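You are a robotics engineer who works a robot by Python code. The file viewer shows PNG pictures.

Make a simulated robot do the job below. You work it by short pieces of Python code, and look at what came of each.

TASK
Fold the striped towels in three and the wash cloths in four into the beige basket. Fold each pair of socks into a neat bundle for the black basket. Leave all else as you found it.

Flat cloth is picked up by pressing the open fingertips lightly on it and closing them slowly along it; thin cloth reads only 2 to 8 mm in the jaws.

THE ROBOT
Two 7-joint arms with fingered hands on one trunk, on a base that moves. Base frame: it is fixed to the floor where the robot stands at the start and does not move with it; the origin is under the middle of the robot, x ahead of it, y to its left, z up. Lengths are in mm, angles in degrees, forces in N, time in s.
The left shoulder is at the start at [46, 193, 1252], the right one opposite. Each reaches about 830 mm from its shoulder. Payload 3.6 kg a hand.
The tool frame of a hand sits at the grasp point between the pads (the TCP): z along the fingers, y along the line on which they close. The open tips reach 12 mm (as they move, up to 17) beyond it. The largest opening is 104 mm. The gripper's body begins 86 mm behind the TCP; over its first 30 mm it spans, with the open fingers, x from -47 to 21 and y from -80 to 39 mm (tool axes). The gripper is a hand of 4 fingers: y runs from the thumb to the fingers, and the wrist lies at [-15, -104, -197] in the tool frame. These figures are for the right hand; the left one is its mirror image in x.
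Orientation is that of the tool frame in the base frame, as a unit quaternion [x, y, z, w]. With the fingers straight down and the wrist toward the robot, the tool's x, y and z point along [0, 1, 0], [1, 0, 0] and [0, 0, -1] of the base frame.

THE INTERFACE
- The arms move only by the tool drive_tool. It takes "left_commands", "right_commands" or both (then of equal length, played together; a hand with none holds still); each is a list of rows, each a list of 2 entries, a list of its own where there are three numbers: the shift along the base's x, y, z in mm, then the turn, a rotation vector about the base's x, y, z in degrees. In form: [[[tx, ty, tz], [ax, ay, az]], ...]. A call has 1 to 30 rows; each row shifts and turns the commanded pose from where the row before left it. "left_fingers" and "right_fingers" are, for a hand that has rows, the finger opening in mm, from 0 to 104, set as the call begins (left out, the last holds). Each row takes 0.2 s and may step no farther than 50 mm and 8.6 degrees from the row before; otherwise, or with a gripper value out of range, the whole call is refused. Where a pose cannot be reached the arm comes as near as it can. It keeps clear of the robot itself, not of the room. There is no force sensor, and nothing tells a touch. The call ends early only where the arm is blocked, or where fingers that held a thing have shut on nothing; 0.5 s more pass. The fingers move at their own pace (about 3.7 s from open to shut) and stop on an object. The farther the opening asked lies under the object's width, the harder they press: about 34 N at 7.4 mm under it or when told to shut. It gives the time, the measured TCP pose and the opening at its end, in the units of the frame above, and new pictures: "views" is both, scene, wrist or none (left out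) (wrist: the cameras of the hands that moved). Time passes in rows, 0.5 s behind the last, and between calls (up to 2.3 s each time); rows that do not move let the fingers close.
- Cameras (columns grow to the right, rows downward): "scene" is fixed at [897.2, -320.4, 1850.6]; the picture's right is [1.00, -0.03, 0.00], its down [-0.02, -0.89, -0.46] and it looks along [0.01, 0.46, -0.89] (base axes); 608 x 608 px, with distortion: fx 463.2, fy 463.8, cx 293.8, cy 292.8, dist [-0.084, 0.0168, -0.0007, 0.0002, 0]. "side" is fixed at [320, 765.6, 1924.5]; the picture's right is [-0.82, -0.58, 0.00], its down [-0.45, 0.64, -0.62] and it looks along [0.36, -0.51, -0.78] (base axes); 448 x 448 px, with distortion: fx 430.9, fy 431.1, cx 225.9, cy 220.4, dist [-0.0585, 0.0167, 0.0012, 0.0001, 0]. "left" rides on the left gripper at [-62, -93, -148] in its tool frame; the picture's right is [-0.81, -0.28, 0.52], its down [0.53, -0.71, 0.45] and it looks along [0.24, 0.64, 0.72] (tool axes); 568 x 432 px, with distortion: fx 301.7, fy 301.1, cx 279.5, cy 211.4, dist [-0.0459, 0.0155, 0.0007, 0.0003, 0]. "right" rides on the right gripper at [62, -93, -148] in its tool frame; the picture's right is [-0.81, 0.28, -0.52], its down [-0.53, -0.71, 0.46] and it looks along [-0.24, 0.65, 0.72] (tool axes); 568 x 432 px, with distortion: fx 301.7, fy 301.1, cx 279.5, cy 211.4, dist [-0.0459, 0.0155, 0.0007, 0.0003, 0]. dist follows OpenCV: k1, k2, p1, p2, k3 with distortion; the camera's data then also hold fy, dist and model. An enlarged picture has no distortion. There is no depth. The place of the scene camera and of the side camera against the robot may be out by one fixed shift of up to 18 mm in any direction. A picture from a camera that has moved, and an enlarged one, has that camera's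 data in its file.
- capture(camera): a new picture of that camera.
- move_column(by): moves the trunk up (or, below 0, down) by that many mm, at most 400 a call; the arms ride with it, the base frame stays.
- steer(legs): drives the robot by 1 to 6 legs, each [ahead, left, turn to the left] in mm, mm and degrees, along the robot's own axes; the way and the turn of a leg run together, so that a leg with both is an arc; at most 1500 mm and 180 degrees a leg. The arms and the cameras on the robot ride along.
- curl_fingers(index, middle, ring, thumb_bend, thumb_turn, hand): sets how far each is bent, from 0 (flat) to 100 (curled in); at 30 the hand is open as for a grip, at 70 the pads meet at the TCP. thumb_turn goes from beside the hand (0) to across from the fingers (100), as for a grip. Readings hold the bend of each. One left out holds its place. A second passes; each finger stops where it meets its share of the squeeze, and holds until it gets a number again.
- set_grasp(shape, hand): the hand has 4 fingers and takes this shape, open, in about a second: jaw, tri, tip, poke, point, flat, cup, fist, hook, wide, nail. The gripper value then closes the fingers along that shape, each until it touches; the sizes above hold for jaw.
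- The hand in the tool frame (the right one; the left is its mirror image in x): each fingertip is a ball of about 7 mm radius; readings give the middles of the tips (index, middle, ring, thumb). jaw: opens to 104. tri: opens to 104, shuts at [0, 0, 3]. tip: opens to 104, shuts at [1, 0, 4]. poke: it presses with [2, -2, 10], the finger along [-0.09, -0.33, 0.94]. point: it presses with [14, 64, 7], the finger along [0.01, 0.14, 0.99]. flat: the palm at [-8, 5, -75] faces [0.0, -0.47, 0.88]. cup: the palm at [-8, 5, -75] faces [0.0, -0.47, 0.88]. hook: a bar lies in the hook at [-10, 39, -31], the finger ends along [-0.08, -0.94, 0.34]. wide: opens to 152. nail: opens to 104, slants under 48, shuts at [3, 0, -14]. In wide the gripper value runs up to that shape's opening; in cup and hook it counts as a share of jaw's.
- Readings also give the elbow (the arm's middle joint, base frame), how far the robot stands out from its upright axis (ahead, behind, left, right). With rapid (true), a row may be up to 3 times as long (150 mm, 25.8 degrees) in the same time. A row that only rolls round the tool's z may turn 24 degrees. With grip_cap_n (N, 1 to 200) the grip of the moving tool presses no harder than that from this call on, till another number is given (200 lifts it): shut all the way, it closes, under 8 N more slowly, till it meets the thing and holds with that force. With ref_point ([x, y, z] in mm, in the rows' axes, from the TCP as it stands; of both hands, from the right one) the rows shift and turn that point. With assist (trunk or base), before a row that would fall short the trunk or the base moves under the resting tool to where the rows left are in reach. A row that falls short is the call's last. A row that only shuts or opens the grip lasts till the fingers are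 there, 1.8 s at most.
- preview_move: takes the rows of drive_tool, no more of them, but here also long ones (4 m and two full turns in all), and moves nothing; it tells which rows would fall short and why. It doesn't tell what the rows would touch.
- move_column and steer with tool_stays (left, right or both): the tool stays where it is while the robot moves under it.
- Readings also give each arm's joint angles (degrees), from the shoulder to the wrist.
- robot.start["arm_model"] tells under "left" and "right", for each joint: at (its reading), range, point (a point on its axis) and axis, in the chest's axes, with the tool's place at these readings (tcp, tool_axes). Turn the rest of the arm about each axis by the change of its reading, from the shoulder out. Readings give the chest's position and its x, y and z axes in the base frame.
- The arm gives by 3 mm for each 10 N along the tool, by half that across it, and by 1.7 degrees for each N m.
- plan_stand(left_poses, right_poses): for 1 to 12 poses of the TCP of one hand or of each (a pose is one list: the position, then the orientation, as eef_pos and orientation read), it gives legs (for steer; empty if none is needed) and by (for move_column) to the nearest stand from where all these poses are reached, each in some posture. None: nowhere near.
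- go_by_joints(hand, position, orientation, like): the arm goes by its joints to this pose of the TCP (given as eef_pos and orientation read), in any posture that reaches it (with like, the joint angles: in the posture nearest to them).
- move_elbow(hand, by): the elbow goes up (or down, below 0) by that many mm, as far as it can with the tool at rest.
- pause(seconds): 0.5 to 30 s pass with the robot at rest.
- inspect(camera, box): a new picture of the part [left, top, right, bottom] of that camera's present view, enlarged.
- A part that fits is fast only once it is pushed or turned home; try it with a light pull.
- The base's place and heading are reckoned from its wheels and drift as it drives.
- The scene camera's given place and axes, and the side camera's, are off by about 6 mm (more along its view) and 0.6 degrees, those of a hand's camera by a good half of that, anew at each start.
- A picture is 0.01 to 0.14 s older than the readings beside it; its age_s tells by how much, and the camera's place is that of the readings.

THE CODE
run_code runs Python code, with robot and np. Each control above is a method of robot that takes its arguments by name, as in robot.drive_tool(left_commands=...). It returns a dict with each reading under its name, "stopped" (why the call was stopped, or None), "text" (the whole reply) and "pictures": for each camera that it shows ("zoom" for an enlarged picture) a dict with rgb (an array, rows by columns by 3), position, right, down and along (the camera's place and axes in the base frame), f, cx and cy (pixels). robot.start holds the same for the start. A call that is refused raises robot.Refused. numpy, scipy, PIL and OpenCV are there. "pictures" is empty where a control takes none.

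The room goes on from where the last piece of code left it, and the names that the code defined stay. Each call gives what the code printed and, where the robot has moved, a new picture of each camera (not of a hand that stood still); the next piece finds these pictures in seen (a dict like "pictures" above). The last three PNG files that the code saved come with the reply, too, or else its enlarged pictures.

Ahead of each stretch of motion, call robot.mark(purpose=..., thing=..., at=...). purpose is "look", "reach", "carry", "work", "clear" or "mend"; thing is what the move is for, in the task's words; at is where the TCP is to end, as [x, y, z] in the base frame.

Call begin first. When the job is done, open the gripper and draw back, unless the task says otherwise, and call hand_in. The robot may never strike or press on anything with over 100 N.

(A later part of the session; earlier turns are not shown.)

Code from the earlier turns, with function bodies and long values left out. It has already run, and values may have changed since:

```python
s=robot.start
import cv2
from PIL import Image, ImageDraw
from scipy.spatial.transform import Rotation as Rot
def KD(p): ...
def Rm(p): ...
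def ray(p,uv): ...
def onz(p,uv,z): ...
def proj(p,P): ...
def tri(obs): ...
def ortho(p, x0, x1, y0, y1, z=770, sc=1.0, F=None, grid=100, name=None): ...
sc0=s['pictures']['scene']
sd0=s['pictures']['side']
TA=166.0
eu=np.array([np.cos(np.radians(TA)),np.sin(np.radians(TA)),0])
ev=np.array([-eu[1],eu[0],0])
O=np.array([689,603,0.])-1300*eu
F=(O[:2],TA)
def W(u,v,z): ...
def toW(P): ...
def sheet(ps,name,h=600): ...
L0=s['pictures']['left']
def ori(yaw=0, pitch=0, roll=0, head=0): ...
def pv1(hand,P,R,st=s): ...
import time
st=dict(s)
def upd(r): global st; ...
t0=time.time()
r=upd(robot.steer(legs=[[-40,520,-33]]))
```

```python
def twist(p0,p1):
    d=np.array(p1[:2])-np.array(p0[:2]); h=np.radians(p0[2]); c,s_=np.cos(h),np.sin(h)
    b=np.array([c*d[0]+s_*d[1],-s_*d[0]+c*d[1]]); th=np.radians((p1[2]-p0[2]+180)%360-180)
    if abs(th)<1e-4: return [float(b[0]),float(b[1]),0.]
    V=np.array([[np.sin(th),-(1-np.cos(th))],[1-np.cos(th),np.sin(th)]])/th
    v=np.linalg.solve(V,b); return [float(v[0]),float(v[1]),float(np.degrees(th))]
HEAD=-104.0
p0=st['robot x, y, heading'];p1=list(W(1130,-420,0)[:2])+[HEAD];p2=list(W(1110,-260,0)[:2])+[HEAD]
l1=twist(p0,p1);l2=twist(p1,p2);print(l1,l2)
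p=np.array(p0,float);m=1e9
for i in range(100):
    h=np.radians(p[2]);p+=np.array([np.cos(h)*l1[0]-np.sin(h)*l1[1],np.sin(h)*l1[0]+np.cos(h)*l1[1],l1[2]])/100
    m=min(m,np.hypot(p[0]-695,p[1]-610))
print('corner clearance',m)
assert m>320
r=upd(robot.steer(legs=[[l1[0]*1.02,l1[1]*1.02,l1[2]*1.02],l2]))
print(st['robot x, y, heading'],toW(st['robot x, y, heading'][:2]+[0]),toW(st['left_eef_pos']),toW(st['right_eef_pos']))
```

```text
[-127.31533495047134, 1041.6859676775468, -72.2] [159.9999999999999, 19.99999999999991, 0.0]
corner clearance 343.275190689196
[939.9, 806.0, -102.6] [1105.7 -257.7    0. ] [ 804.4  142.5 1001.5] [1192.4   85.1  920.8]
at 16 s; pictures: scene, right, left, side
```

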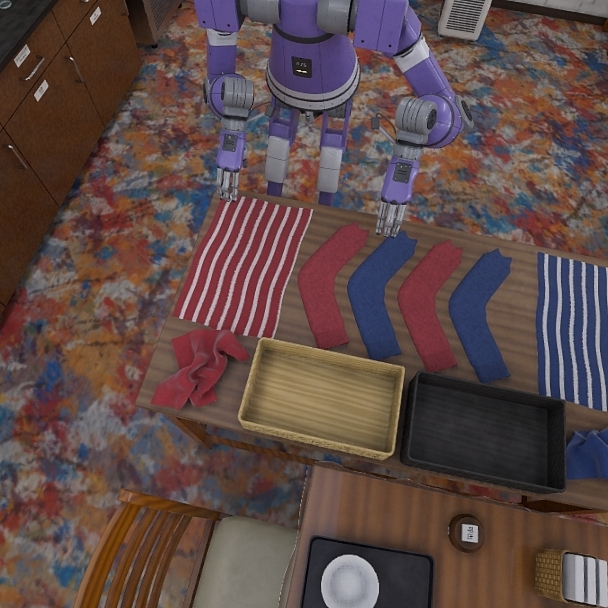

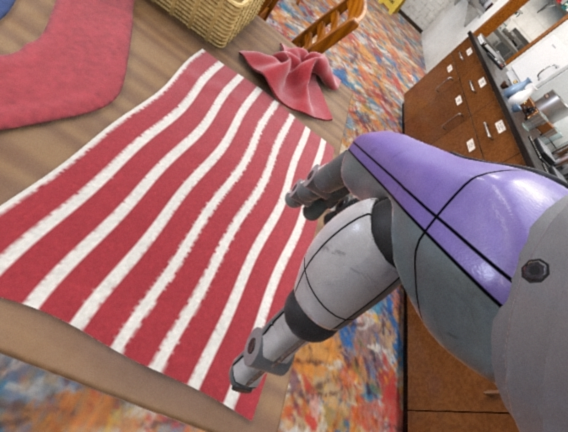

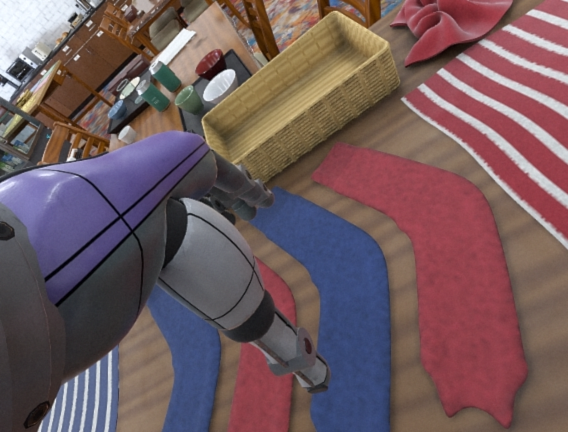

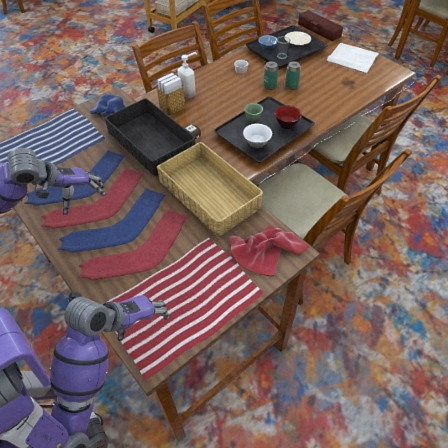

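```python
P1=dict(seen)
i1=ortho(P1['left'],650,1350,-50,700,z=777,sc=0.8,F=F);i2=ortho(P1['right'],650,1350,-50,700,z=777,sc=0.8,F=F);i3=ortho(P1['scene'],650,1350,-50,700,z=771,sc=0.8,F=F)
Image.fromarray(np.hstack([i1,i2,i3])).save('o1.png')
```

```text
at 16 s; pictures: o1.png
```

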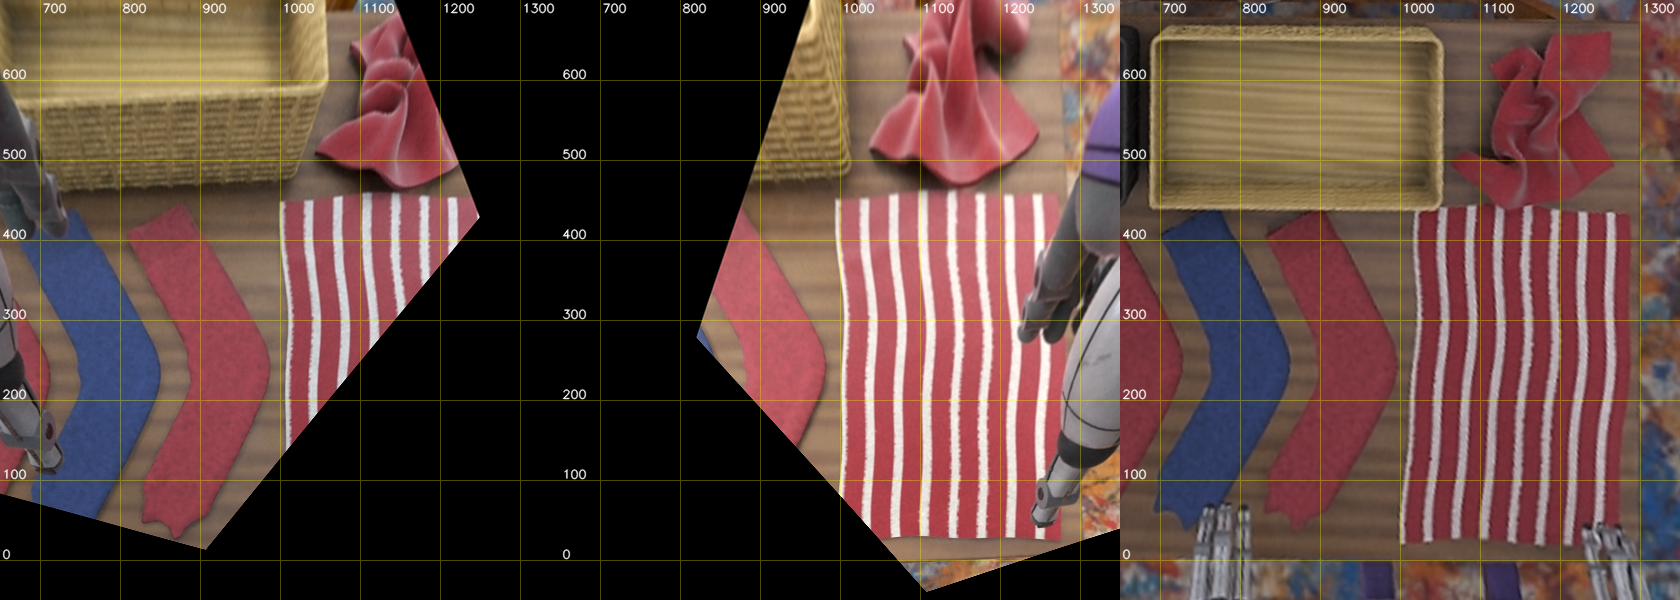

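```python
from scipy.optimize import least_squares
from scipy.ndimage import map_coordinates
def handmask(hand):
    m=np.ones((432,568),np.uint8)
    poly=np.array([(568,155),(380,115),(335,135),(270,185),(275,235),(215,370),(220,410),(275,405),(330,345),(385,300),(490,400),(495,432),(568,432)])
    if hand=='left': poly=np.array([(560-x,y) for x,y in poly]);poly[0,0]=0;poly[-1,0]=0
    cv2.fillPoly(m,[poly.astype(np.int32)],0);m[:4]=0;m[-4:]=0;m[:,:4]=0;m[:,-4:]=0
    return m
def samp(img,uv): return np.stack([map_coordinates(img[...,k],[uv[:,1],uv[:,0]],order=1,mode='nearest') for k in range(3)],1)
def Wn(U,V,Z): return O+np.outer(U,eu)+np.outer(V,ev)+np.outer(np.broadcast_to(Z,np.shape(U)),[0,0,1.])
ZF=771.0   # cloth top in the fixed cameras' frame
def drift(U,V,c,piv):
    a=np.radians(c[2]);x=U-piv[0];y=V-piv[1]
    return piv[0]+c[0]+np.cos(a)*x-np.sin(a)*y, piv[1]+c[1]+np.sin(a)*x+np.cos(a)*y
def register(p,hand,ref,boxes,c0,piv,fixz=None):
    pts=[]
    for (u0,u1,v0,v1) in boxes:
        U,V=np.meshgrid(np.arange(u0,u1,2.5),np.arange(v0,v1,2.5));pts.append(np.stack([U.ravel(),V.ravel()],1))
    pts=np.vstack(pts);m=handmask(hand);c=np.array(c0,float)
    for sg in (6,3,1.5):
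        uv=proj(p,Wn(*drift(pts[:,0],pts[:,1],c,piv),c[3]));ok=(uv[:,0]>4)&(uv[:,0]<563)&(uv[:,1]>4)&(uv[:,1]<427)
        ok[ok]=m[uv[ok,1].astype(int),uv[ok,0].astype(int)]>0
        ur=proj(ref,Wn(pts[:,0],pts[:,1],ZF));H,W_=ref['rgb'].shape[:2];ok&=(ur[:,0]>3)&(ur[:,0]<W_-4)&(ur[:,1]>3)&(ur[:,1]<H-4)
        q=pts[ok]
        T=samp(cv2.GaussianBlur(ref['rgb'].astype(np.float32),(0,0),sg*ref['f']/1200),ur[ok])
        I=cv2.GaussianBlur(p['rgb'].astype(np.float32),(0,0),sg*0.75)
        def res(x):
            z=x[3] if fixz is None else fixz
            S=samp(I,proj(p,Wn(*drift(q[:,0],q[:,1],x,piv),z)));X=np.c_[S,np.ones(len(S)),(q-q.mean(0))/100]
            return (X@np.linalg.lstsq(X,T,rcond=None)[0]-T).ravel()
        o=least_squares(res,c,diff_step=None,x_scale=[1,1,0.2,1],loss='soft_l1',f_scale=6,max_nfev=30,jac=lambda x:np.stack([(res(x+d)-res(x-d))/(2*d.max()) for d in np.diag([.4,.4,.08,.4])],1));c=o.x
    if fixz is not None:c[3]=fixz
    return c,float(np.sqrt(np.mean(o.fun**2))),len(q)
np.set_printoptions(precision=2)
piv=(1100,250)
for hand in ('left','right'):
    print(hand,register(P1[hand],hand,sc0,[(400,1295,8,428)],[-8,5,2.2,777],piv))
    print(hand,'side',register(P1[hand],hand,sd0,[(400,1295,8,428)],[-8,5,2.2,777],piv))
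print('start',register(L0,'left',sc0,[(600,1295,8,428)],[-4,-7,0,777],piv))
```

```text
left (array([-11.86,   0.27,   2.98, 785.35]), 5.491378623347375, 26530)
left side (array([ -8.81,  -0.29,   2.7 , 782.8 ]), 6.563550311712955, 26565)
right (array([-10.24,   1.16,   3.02, 784.32]), 6.852593993718659, 20374)
right side (array([ -8.93,   0.56,   2.76, 782.96]), 7.918166372475325, 20443)
start (array([  2.61,  -5.46,  -0.1 , 789.72]), 9.362721417478198, 34735)
at 16 s; pictures: none, as the robot has not moved
```

```python
CAL=dict(c=np.array([-10,0.5,2.85]),piv=(1100,250)); ZT=780.5
def T(u,v,h):
    a,b=drift(u,v,CAL['c'],CAL['piv']); return W(a,b,ZT+h)
def toT(P):
    w=toW(P);c=CAL['c'];pv=CAL['piv'];a=np.radians(-c[2]);x=w[0]-pv[0]-c[0];y=w[1]-pv[1]-c[1]
    return np.array([pv[0]+np.cos(a)*x-np.sin(a)*y,pv[1]+np.sin(a)*x+np.cos(a)*y,w[2]-ZT])
def OR(yaw=0,pitch=0,roll=0): return ori(yaw,pitch,roll,HEAD+CAL['c'][2])
def Fo(): return (T(0,0,0)[:2],TA+CAL['c'][2])
def omap(p,box,h=3,sc=1.5,hand=False,grid=50):
    return ortho(p,*box,z=(ZT+h if hand else ZF-3+h),sc=sc,F=Fo() if hand else F,grid=grid)
cmd={}
def sync():
    for h in ('left','right'): cmd[h]=(np.array(st[h+'_eef_pos'],float),Rot.from_quat(st[h+'_orientation']))
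sync()
from scipy.interpolate import PchipInterpolator,CubicSpline
from scipy.spatial.transform import Slerp
def path(hand,wps,n,ease=True):
    # wps: list of (u,v,h,yaw,pitch,roll); smooth path from the commanded pose through them
    Ps=[cmd[hand][0]]+[T(*w[:3]) for w in wps];Rs=[cmd[hand][1]]+[OR(*w[3:]) for w in wps]
    d=[0]+[max(np.linalg.norm(Ps[i+1]-Ps[i]),4*np.degrees((Rs[i+1]*Rs[i].inv()).magnitude()),1e-3) for i in range(len(wps))]
    sa=np.cumsum(d);t=np.arange(1,n+1)/n
    if ease: t=0.45*t+0.55*(1-np.cos(np.pi*t))/2
    ss=np.clip(t*sa[-1],0,sa[-1])
    Pp=PchipInterpolator(sa,np.array(Ps))(ss) if len(wps)>1 else Ps[0]+np.outer(ss/sa[-1],Ps[1]-Ps[0])
    Rr=Slerp(sa,Rot.concatenate(Rs))(ss)
    return [(Pp[i],Rr[i]) for i in range(n)]
def rows(hand,poses):
    P,R=cmd[hand];out=[]
    for p,q in poses:
        out.append([(p-P).round(3).tolist(),np.degrees((q*R.inv()).as_rotvec()).round(3).tolist()]);P,R=p,q
    return out
def report():
    for h in ('left','right'):
        P=np.array(st[h+'_eef_pos']);R=Rot.from_quat(st[h+'_orientation'])
        print(h,'T',toT(P).round(1),'err',(toT(P)-toT(cmd[h][0])).round(1),'rot',np.degrees((R*cmd[h][1].inv()).as_rotvec()).round(1),'w',st[h+'_grip_width'],'tips h',[round(float(toT(P+R.apply(t))[2]-7),1) for t in st[h+'_fingertips']])
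def play(Lp=None,Rp=None,lf=None,rf=None,dry=False,quiet=False,**kw):
    a={}
    if Lp is not None:a['left_commands']=rows('left',Lp)
    if Rp is not None:a['right_commands']=rows('right',Rp)
    if dry:
        t=robot.preview_move(**a)['text'];print(' | '.join(l for l in t.split('\n') if 'fingertips' not in l));return 'every row' in t
    if lf is not None:a['left_fingers']=float(lf)
    if rf is not None:a['right_fingers']=float(rf)
    r=upd(robot.drive_tool(**a,**kw))
    if Lp is not None:cmd['left']=Lp[-1]
    if Rp is not None:cmd['right']=Rp[-1]
    if not quiet or r.get('stopped'):report()
    if r.get('stopped'): sync()
    return r
def go(L=None,R=None,n=None,speed=36,ease=True,**kw):
    if n is None:
        n=2
        while n<30:
            rr=sum([rows(h,path(h,w,n,ease)) for h,w in (('left',L),('right',R)) if w is not None],[])
            if max(np.linalg.norm(x[0]) for x in rr)<=speed and max(np.linalg.norm(x[1]) for x in rr)<=8.3:break
            n+=1
    return play(path('left',L,n,ease) if L is not None else None,path('right',R,n,ease) if R is not None else None,**kw)
print(toT(st['robot x, y, heading'][:2]+[0]))
a=robot.inspect(camera='left',box=[410,340,540,432])['pictures']['zoom']
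b=robot.inspect(camera='right',box=[0,270,200,420])['pictures']['zoom']
c=robot.inspect(camera='right',box=[180,30,350,150])['pictures']['zoom']
```

```text
[1090.38 -258.32 -780.5 ]
at 16 s; pictures: 042_zoom.png, 043_zoom.png, 044_zoom.png
```

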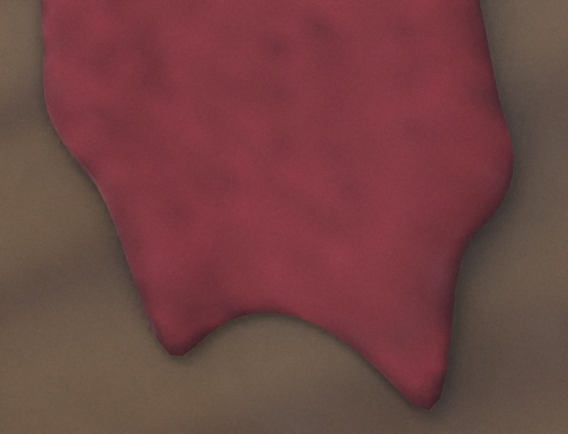

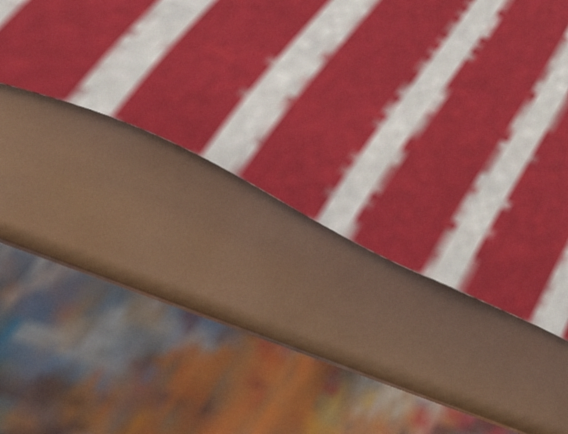

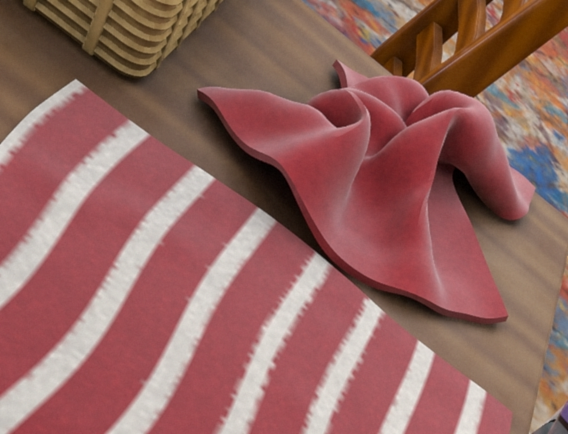

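```python
Lw=[(1046,375,165,0,0,0)];Rw=[(1254,372,165,0,0,0)]
ok=go(Lw,Rw,dry=True)
if ok:
    robot.mark(purpose='reach',thing='red striped towel, far corners',at=T(1254,402,12).tolist())
    go(Lw,Rw,lf=40,rf=40)
    r=upd(robot.move_column(by=-100));sync();report()
    for k in ('chest position','chest axes','stands out','left_elbow','right_elbow','left_fingertips','right_fingertips','left_joint angles','right_joint angles','left_bend'):print(k,st[k])
```

```text
every row is in reach
left T [1045.5  374.1  165.4] err [-0.5 -0.9  0.4] rot [ 0.1 -0.2  0.1] w 39.4 tips h [154.3, 155.8, 158.7, 154.5]
right T [1254.   371.7  165.2] err [ 0.  -0.3  0.2] rot [-0.1  0.  -0.2] w 39.7 tips h [154.2, 153.8, 158.6, 155.9]
left T [1046.2  375.    66.8] err [0. 0. 0.] rot [0. 0. 0.] w 39.4 tips h [55.9, 57.3, 60.3, 55.7]
right T [1253.7  372.2   66.8] err [0. 0. 0.] rot [0. 0. 0.] w 39.7 tips h [55.8, 55.4, 60.2, 57.5]
chest position [930.1, 751.1, 1153.8]
chest axes [[-0.1881, -0.846, -0.4989], [0.9762, -0.2171, -0.0001], [-0.1082, -0.487, 0.8666]]
stands out [700.0, 260.0, 260.0, 300.0]
left_elbow [1056.0, 482.0, 919.0]
right_elbow [652.0, 583.0, 913.0]
left_fingertips [[-5.2, 27.6, 4.0], [11.1, 26.8, 2.6], [26.8, 26.7, -0.3], [1.2, -27.0, 4.0]]
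right_fingertips [[5.7, 26.9, 4.1], [-10.7, 28.0, 4.5], [-27.4, 27.8, -0.4], [-1.6, -27.7, 2.2]]
left_joint angles [69.0, -0.1, -23.1, 85.5, -0.2, -87.6, 24.2]
right_joint angles [66.6, 9.2, -14.6, 89.4, 9.8, -86.3, 13.2]
left_bend [55.0, 55.0, 55.0, 55.0, 100.0]
at 21 s; pictures: scene, right, left, side
```

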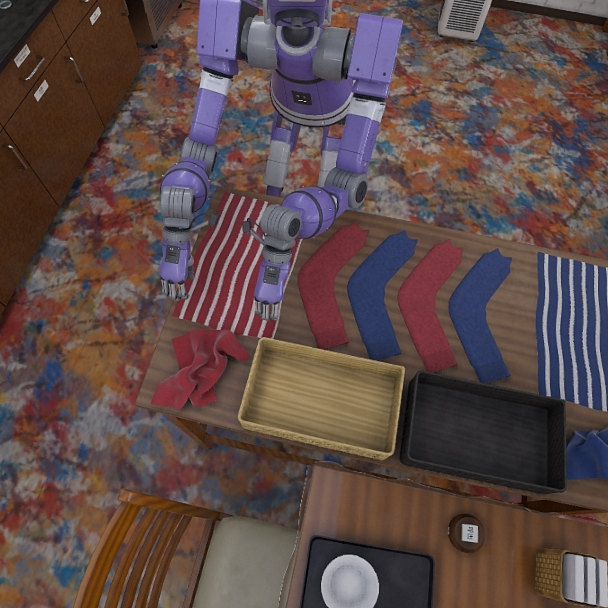

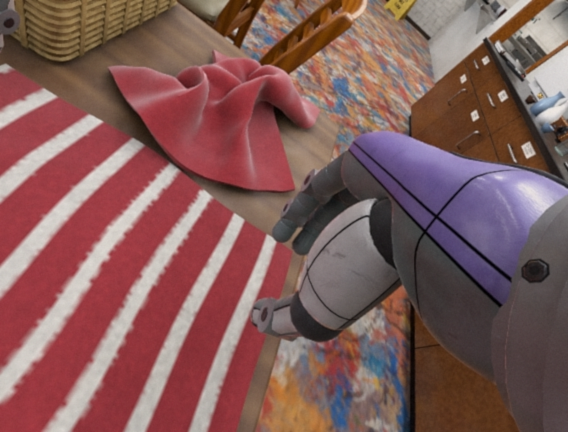

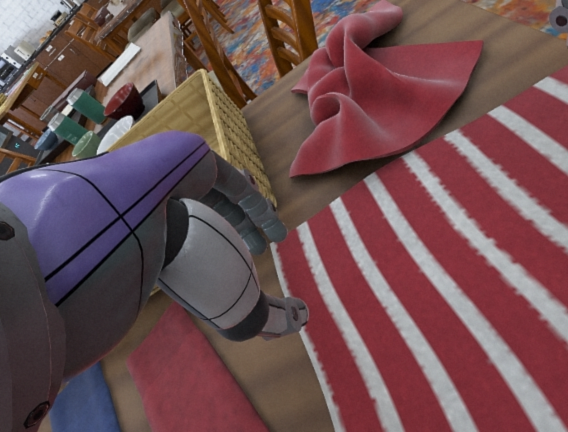

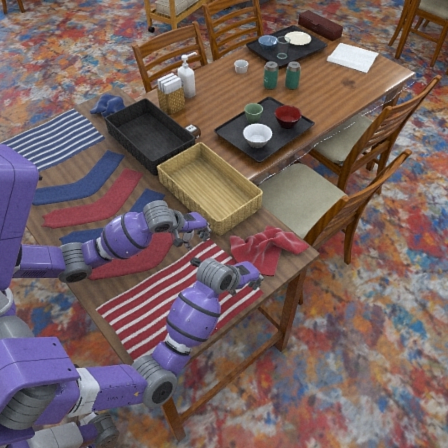

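```python
P2=dict(seen)
def handmask(hand):
    m=np.ones((432,568),np.uint8)
    poly=np.array([(568,155),(380,115),(335,135),(262,195),(255,245),(235,300),(215,370),(220,410),(275,405),(330,355),(385,300),(490,400),(495,432),(568,432)])
    if hand=='left': poly=np.array([(560-x,y) for x,y in poly]);poly[0,0]=0;poly[-1,0]=0
    cv2.fillPoly(m,[poly.astype(np.int32)],0);m[:4]=0;m[-4:]=0;m[:,:4]=0;m[:,-4:]=0
    return m
for hand in ('left','right'):
    for ref in (sc0,sd0): print(hand,register(P2[hand],hand,ref,[(800,1020,8,428),(1020,1295,8,436),(1030,1100,436,455),(1200,1295,436,465)],[-10,.5,2.85,783],piv))
box=(960,1330,250,540)
Image.fromarray(np.hstack([omap(P2['left'],box,2,hand=True),omap(P2['right'],box,2,hand=True),omap(sc0,box,2)])).save('o1.png')
```

```text
left (array([-10.39,   2.29,   2.92, 784.67]), 6.618763889282243, 7178)
left (array([ -9.22,   0.86,   2.55, 783.27]), 9.163807920758833, 7088)
right (array([ -9.61,   2.  ,   3.08, 783.92]), 8.253095691937745, 4867)
right (array([ -8.71,   0.75,   2.81, 782.22]), 9.523291224908483, 4829)
at 21 s; pictures: o1.png
```

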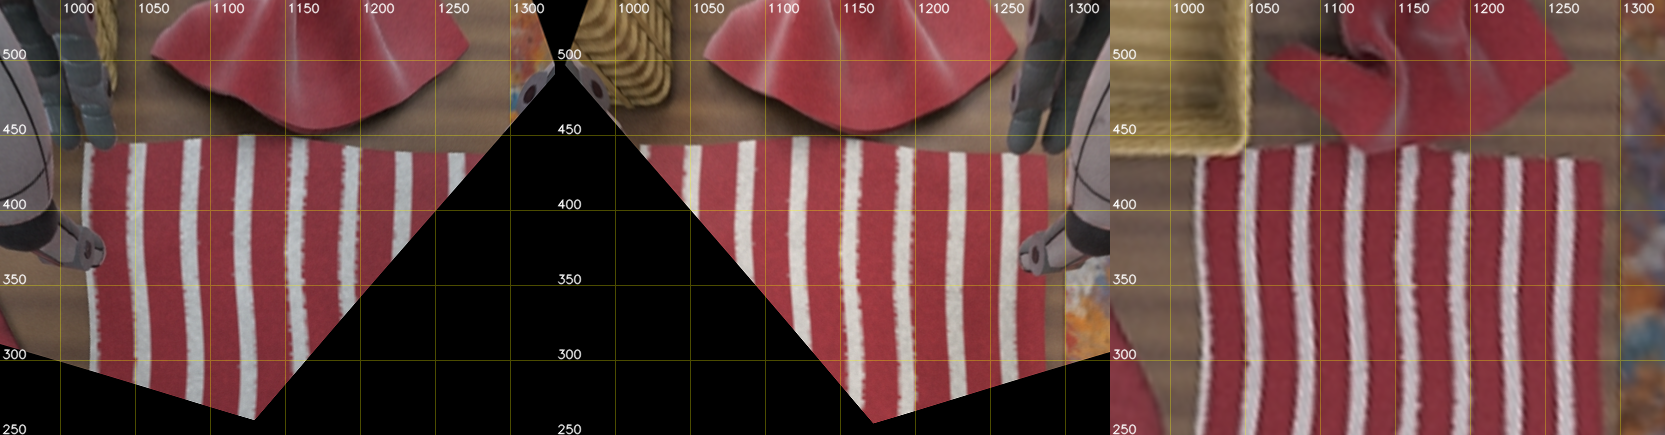

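```python
r=go([(1046,405,35,0,0,0),(1046,410,14,0,0,0)],[(1254,400,35,0,0,0),(1254,405,14,0,0,0)],n=6)
r=go([(1046,410,11,0,0,0)],[(1254,405,11,0,0,0)],n=2)
print(st['left_fingertips'],st['right_fingertips'])
```

```text
left T [1046.4  409.2   13.1] err [ 0.4 -0.8 -0.9] rot [0.  0.2 0. ] w 39.4 tips h [2.1, 3.5, 6.3, 2.1]
right T [1254.3  404.7   12.7] err [ 0.3 -0.3 -1.3] rot [0.3 0.2 0. ] w 39.7 tips h [1.5, 1.1, 6.1, 3.6]
left T [1046.4  409.5   12.7] err [ 0.4 -0.5  1.7] rot [-0.2  0.3  0. ] w 39.4 tips h [1.8, 1.9, 6.0, 2.4]
right T [1254.1  404.8   12.1] err [ 0.1 -0.2  1.1] rot [-0.1  0.2  0. ] w 40.3 tips h [1.0, 1.8, 5.7, 2.7]
[[-5.2, 27.6, 4.0], [10.9, 25.8, 3.9], [26.8, 26.7, -0.3], [0.7, -28.0, 3.2]] [[5.7, 26.9, 4.1], [-11.9, 26.8, 3.4], [-27.4, 27.8, -0.4], [-0.4, -27.7, 2.3]]
at 23 s; pictures: scene, right, left, side
```

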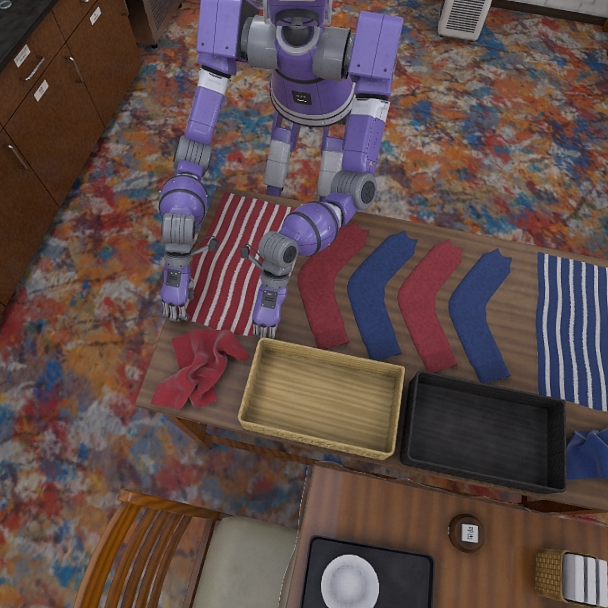

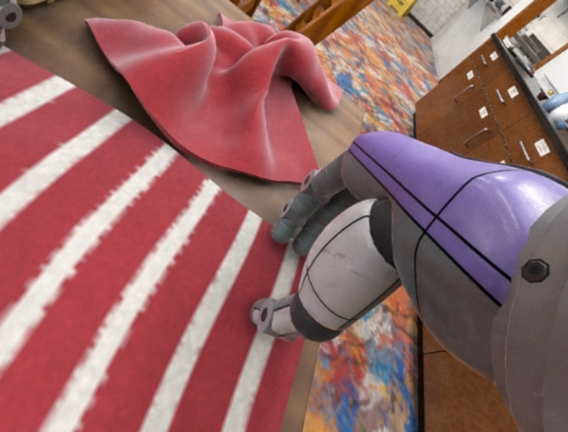

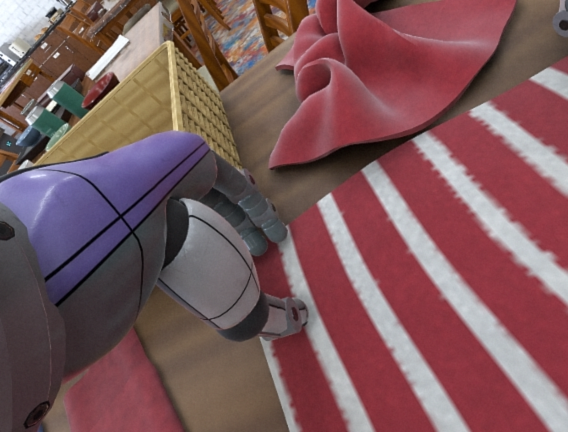

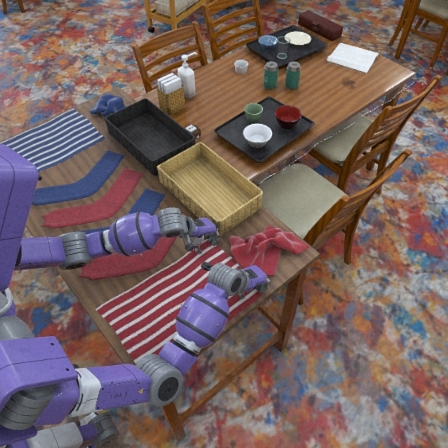

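```python
robot.mark(purpose='work',thing='red striped towel, first fold',at=T(1254,215,22).tolist())
r=go([(1046,394,10.5,0,0,0)],[(1254,389,10.5,0,0,0)],n=7,ease=False,lf=0,rf=0)
print(st['left_fingertips'],st['right_fingertips'])
a=robot.inspect(camera='left',box=[200,170,380,350])['pictures']['zoom']
b=robot.inspect(camera='right',box=[180,170,360,350])['pictures']['zoom']
sheet([a,b],'z.png',h=500)
```

```text
left T [1046.5  394.7   13.4] err [0.5 0.7 2.9] rot [-0.3  0.4  0. ] w 0.0 tips h [0.9, 2.2, 5.4, 2.0]
right T [1254.4  389.6   13. ] err [0.4 0.6 2.5] rot [-0.2  0.3  0. ] w 0.0 tips h [0.9, 2.4, 5.2, 2.5]
[[-6.4, 7.3, 5.6], [10.9, 5.0, 4.2], [27.5, 0.6, 0.9], [-0.8, -8.5, 4.3]] [[6.5, 7.1, 5.1], [-11.5, 5.8, 3.7], [-28.2, -0.2, 0.9], [0.5, -10.7, 3.5]]
at 26 s; pictures: scene, right, left, side, z.png
```

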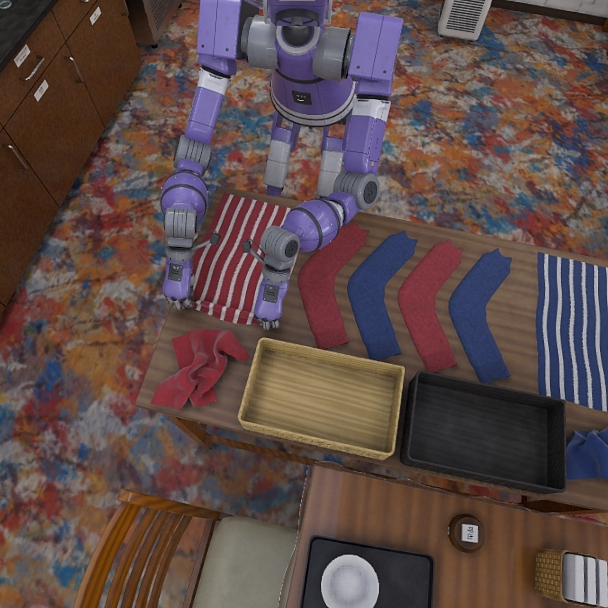

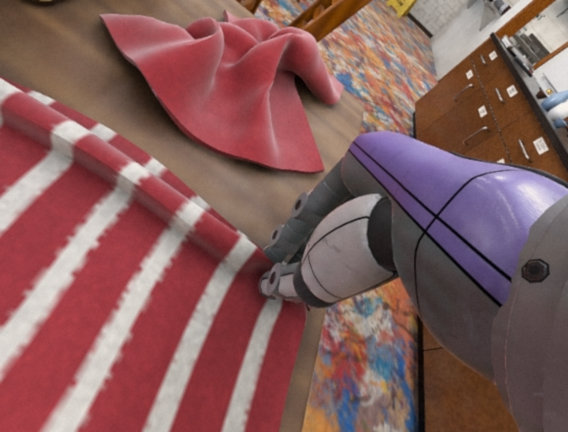

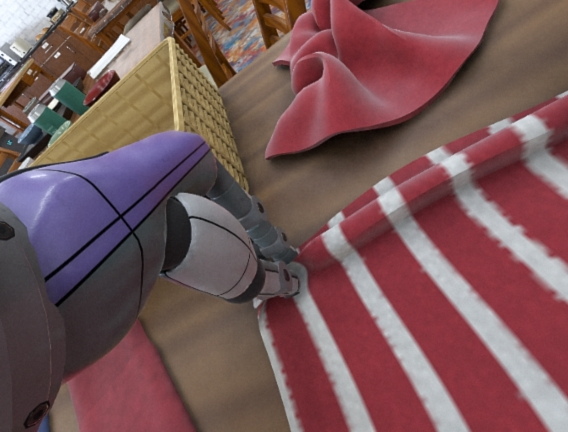

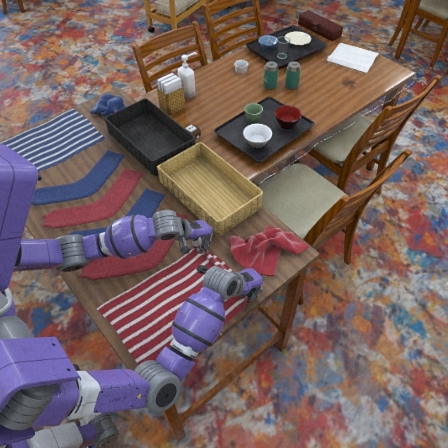

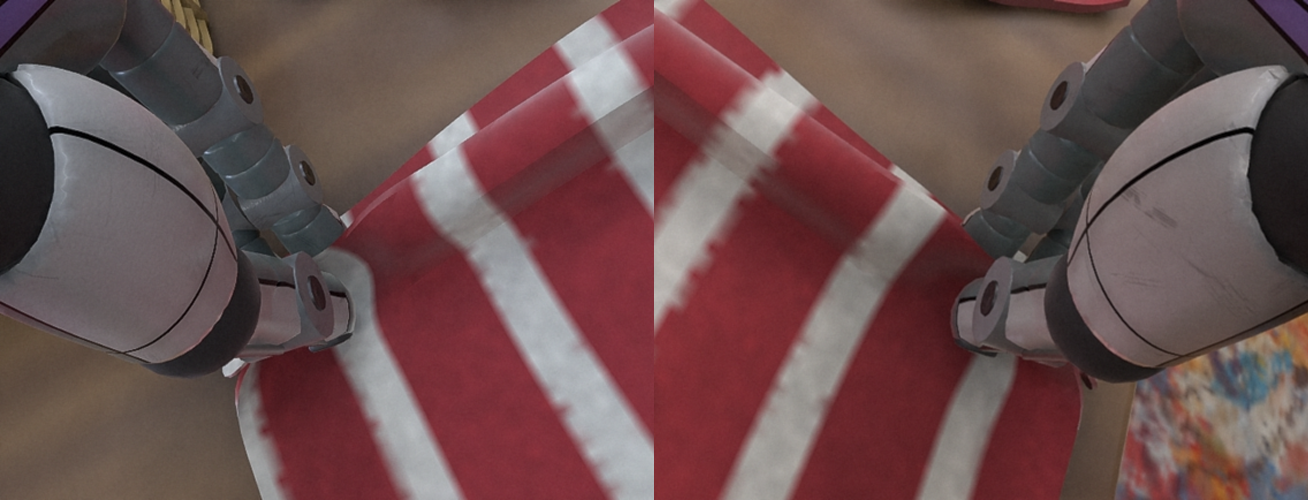

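```python
arc=[(385,40,0),(355,70,5),(305,85,14)]
r=go([(1046,v,h,0,p,0) for v,h,p in arc],[(1254,v-4,h,0,p,0) for v,h,p in arc],n=8)
a=robot.inspect(camera='side',box=[90,210,290,410])['pictures']['zoom']
b=robot.inspect(camera='scene',box=[150,170,330,350])['pictures']['zoom']
sheet([a,b],'z.png',h=600)
```

```text
left T [1046.8  304.1   83.9] err [ 0.8 -0.9 -1.1] rot [0.3 0.2 0.1] w 0.0 tips h [72.8, 72.4, 76.2, 72.1]
right T [1254.7  300.6   84.3] err [ 0.7 -0.4 -0.7] rot [ 0.3  0.1 -0.1] w 0.0 tips h [74.1, 73.9, 76.5, 72.2]
at 28 s; pictures: scene, right, left, side, z.png
```

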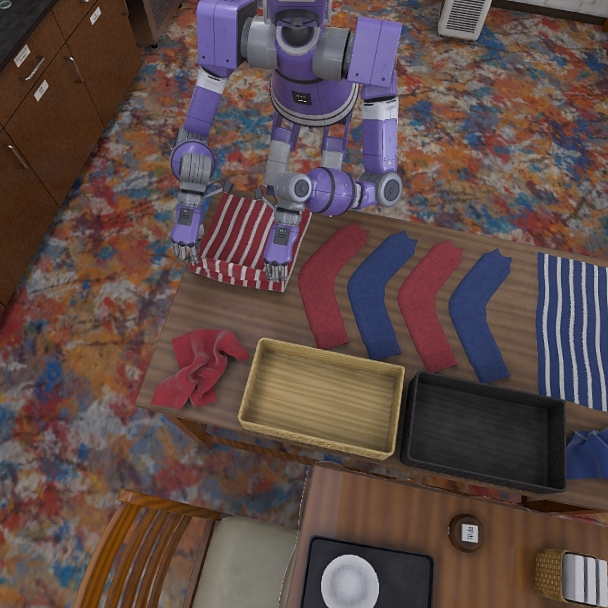

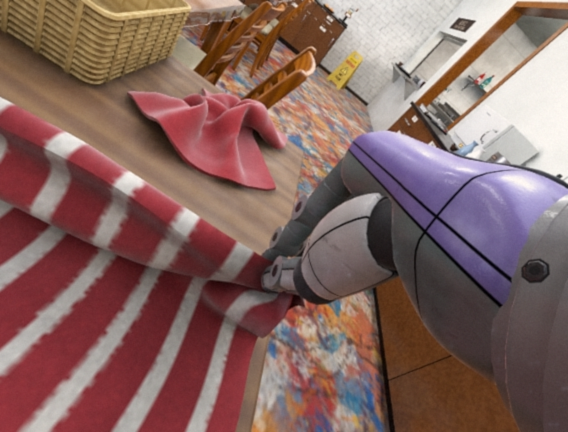

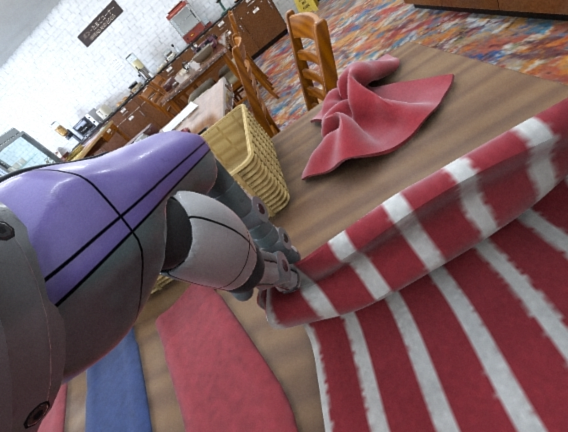

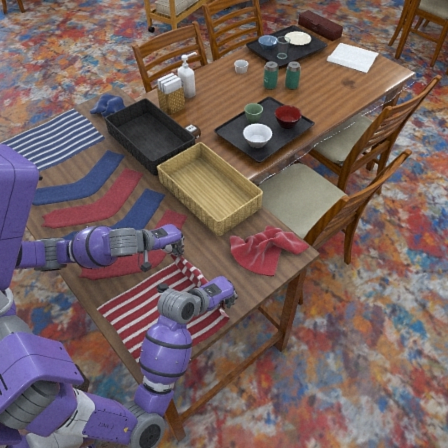

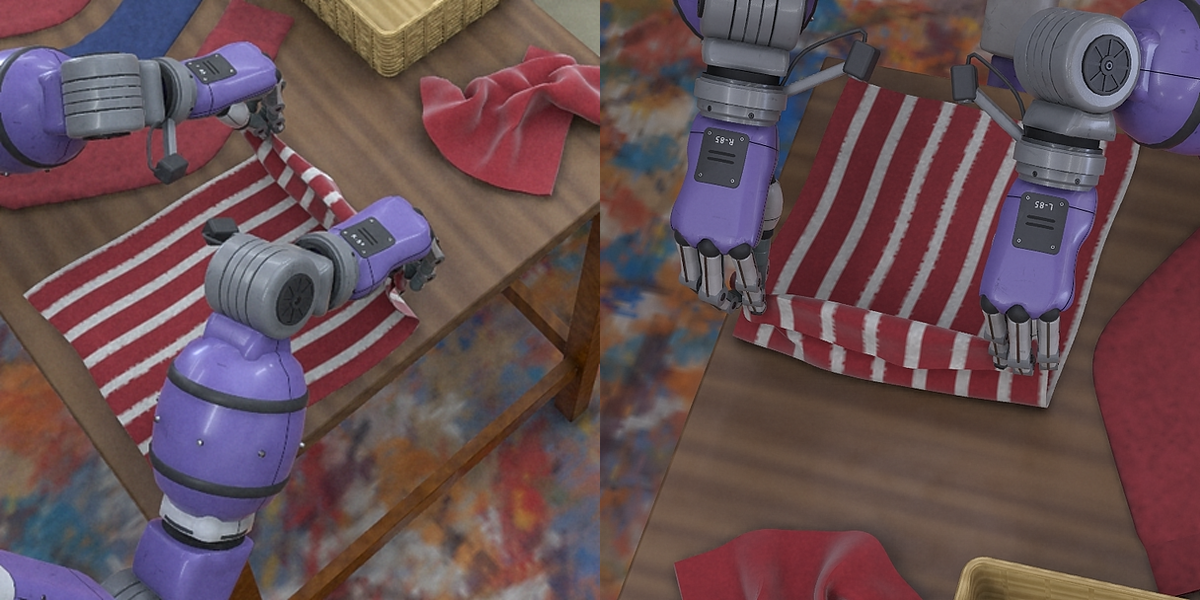

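```python
print(toT(st['left_elbow']),toT(st['right_elbow']))
arc=[(260,70,22),(228,45,29),(215,24,32)]
Lw=[(1044,v,h,0,p,0) for v,h,p in arc];Rw=[(1252,v-4,h,0,p,0) for v,h,p in arc]
if go(Lw,Rw,n=8,dry=True):
    r=go(Lw,Rw,n=8)
print(toT(st['left_elbow']),toT(st['right_elbow']))
def look(box,h=3,name='z.png',sc=None,extra=()):
    # enlarged, rectified views of a table region from both fixed cameras
    ims=[];sc=sc or min(700/(box[1]-box[0]),700/(box[3]-box[2]))
    for cam,p0 in (('scene',sc0),('side',sd0)):
        c=proj(p0,Wn(np.array([box[0],box[1],box[0],box[1]]),np.array([box[2],box[2],box[3],box[3]]),ZF));H=p0['rgb'].shape[0]
        b=[int(max(0,c[:,0].min()-4)),int(max(0,c[:,1].min()-4)),int(min(H,c[:,0].max()+4)),int(min(H,c[:,1].max()+4))]
        if b[2]-b[0]<20 or b[3]-b[1]<20: continue
        z=robot.inspect(camera=cam,box=b)['pictures']['zoom'];LK[cam]=z
        ims.append(omap(z,box,h,sc))
    for hd in extra: ims.append(omap(robot.capture(camera=hd)['pictures'][hd],box,h,sc,hand=True))
    Image.fromarray(np.hstack(ims)).save(name)
LK={}
look((960,1340,-20,400))
```

```text
[826.44  -0.49 117.5 ] [1384.02  -62.84   95.5 ]
every row is in reach
left T [1044.6  214.6   23. ] err [ 0.6 -0.4 -1. ] rot [-0.2  0.1 -0.2] w 0.0 tips h [14.1, 13.2, 15.4, 9.7]
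right T [1252.8  210.6   22.8] err [ 0.8 -0.4 -1.2] rot [-0.1  0.2 -0.1] w 0.0 tips h [14.8, 13.8, 15.0, 9.2]
[ 780.02 -116.66   79.5 ] [1392.75 -236.43   73.5 ]
at 30 s; pictures: scene, right, left, side, z.png
```

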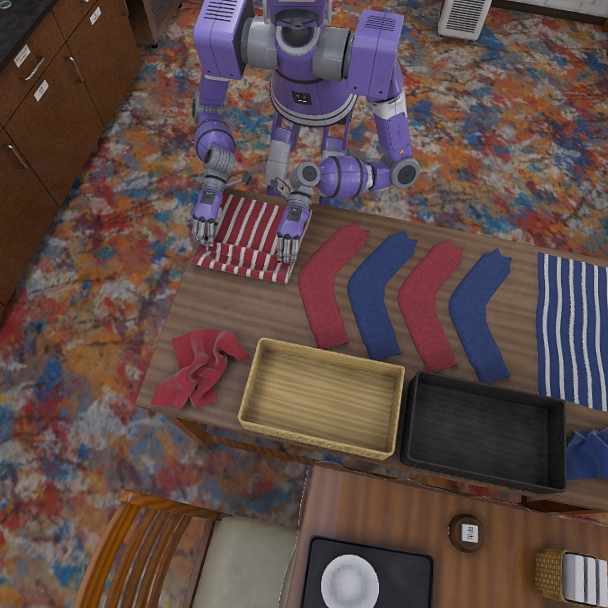

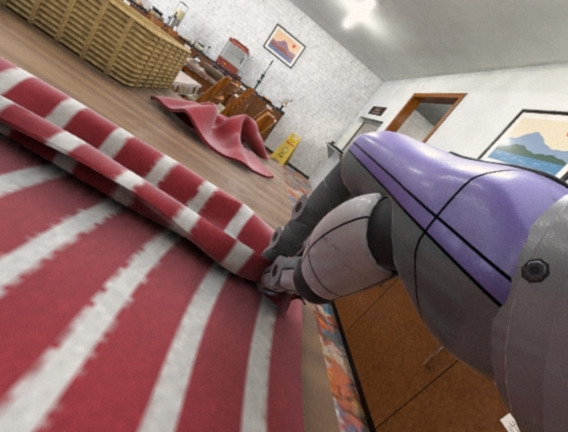

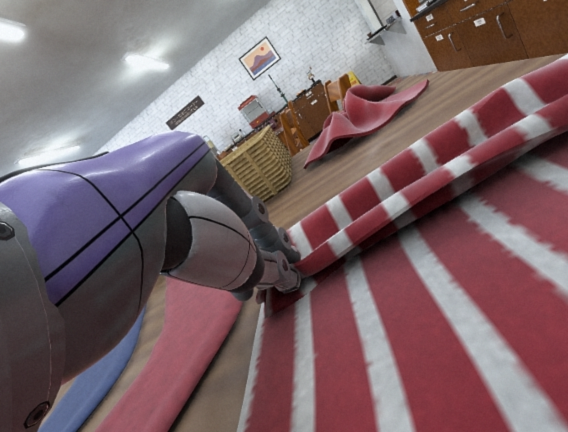

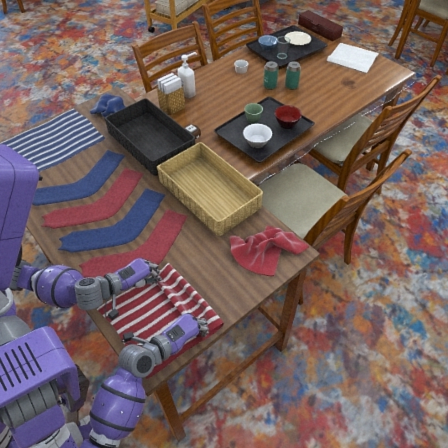

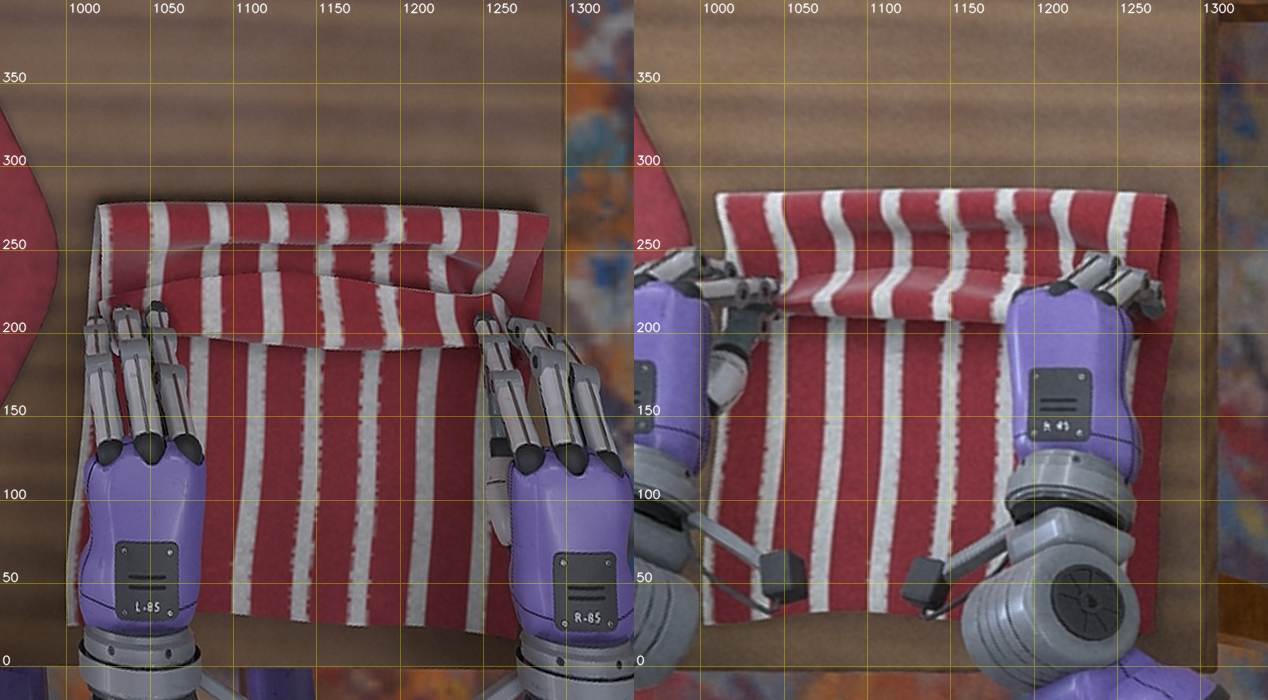

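```python
robot.mark(purpose='clear',thing='red striped towel',at=T(1245,150,60).tolist())
arc=[(213,27,30),(205,29,24)]
Lw=[(1044,v,h,0,p,0) for v,h,p in arc];Rw=[(1252,v-4,h,0,p,0) for v,h,p in arc]
r=go(Lw,Rw,n=6,lf=40,rf=40,ease=False)
look((960,1340,-20,400))
```

```text
left T [1044.6  204.5   26.9] err [ 0.6 -0.5 -2.1] rot [ 0.1  0.1 -0.4] w 40.9 tips h [27.2, 26.9, 30.7, 6.1]
right T [1252.7  200.3   27.2] err [ 0.7 -0.7 -1.8] rot [ 0.4  0.1 -0.2] w 40.3 tips h [27.2, 28.5, 30.8, 6.3]
at 32 s; pictures: scene, right, left, side, z.png
```

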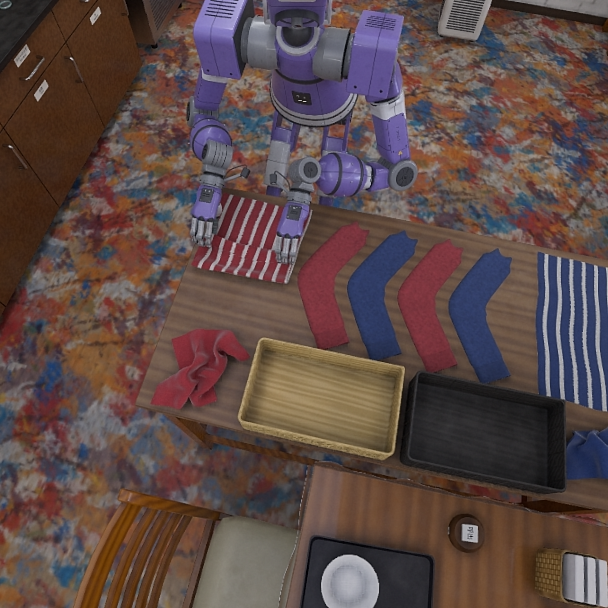

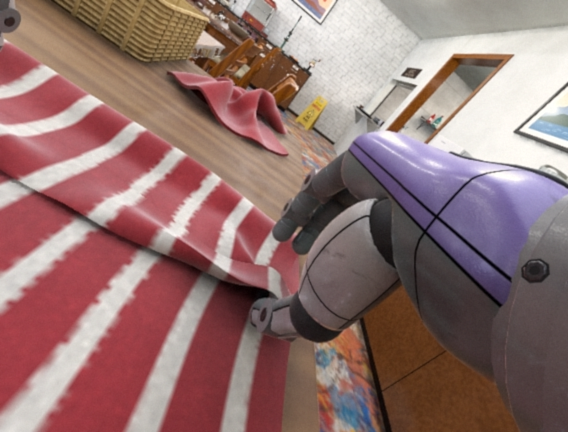

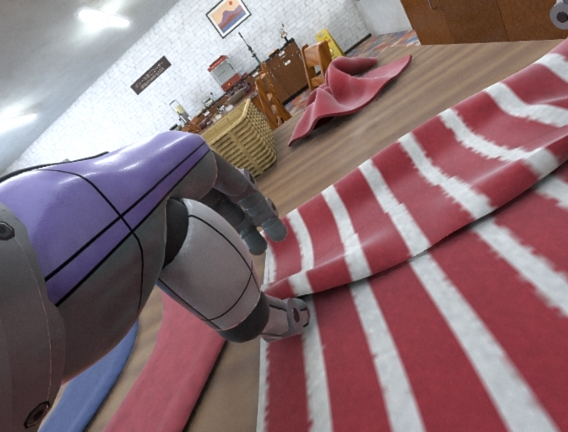

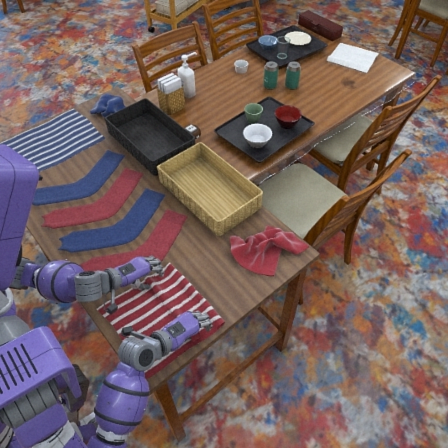

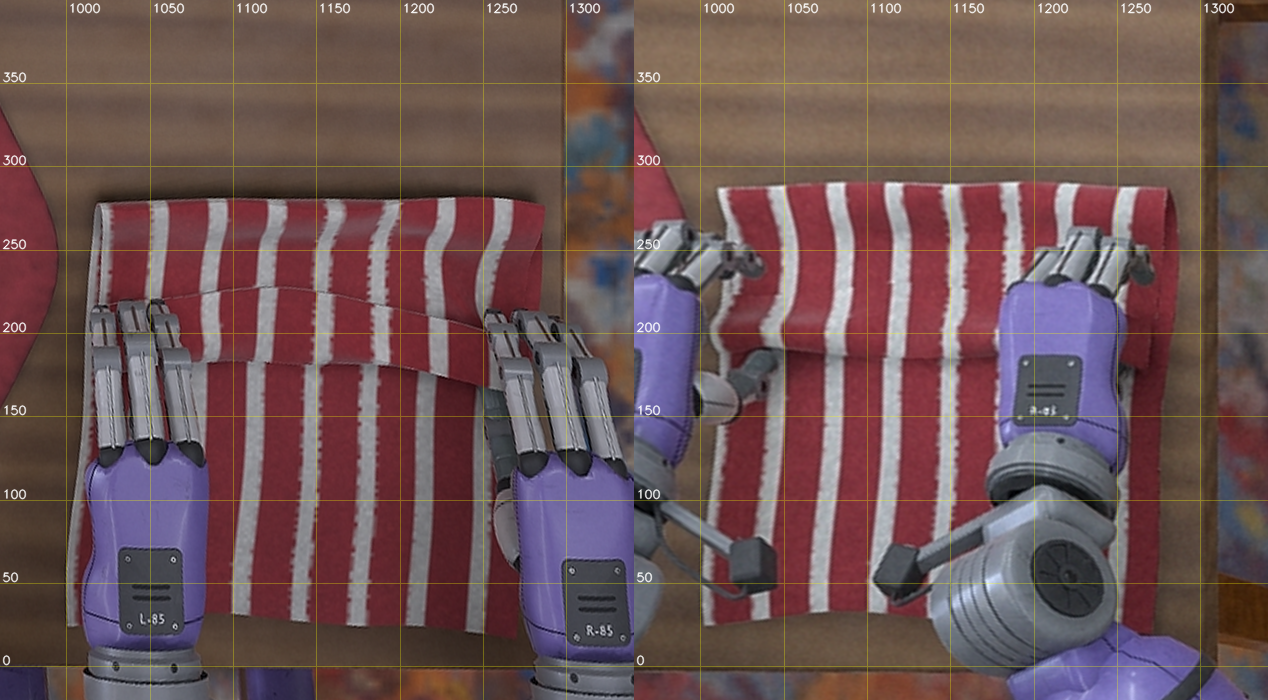

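```python
a=robot.inspect(camera='left',box=[240,130,560,370])['pictures']['zoom']
b=robot.inspect(camera='right',box=[0,110,320,350])['pictures']['zoom']
c=robot.inspect(camera='scene',box=[185,215,305,295])['pictures']['zoom']
```

```text
at 32 s; pictures: 069_zoom.png, 070_zoom.png, 071_zoom.png
```

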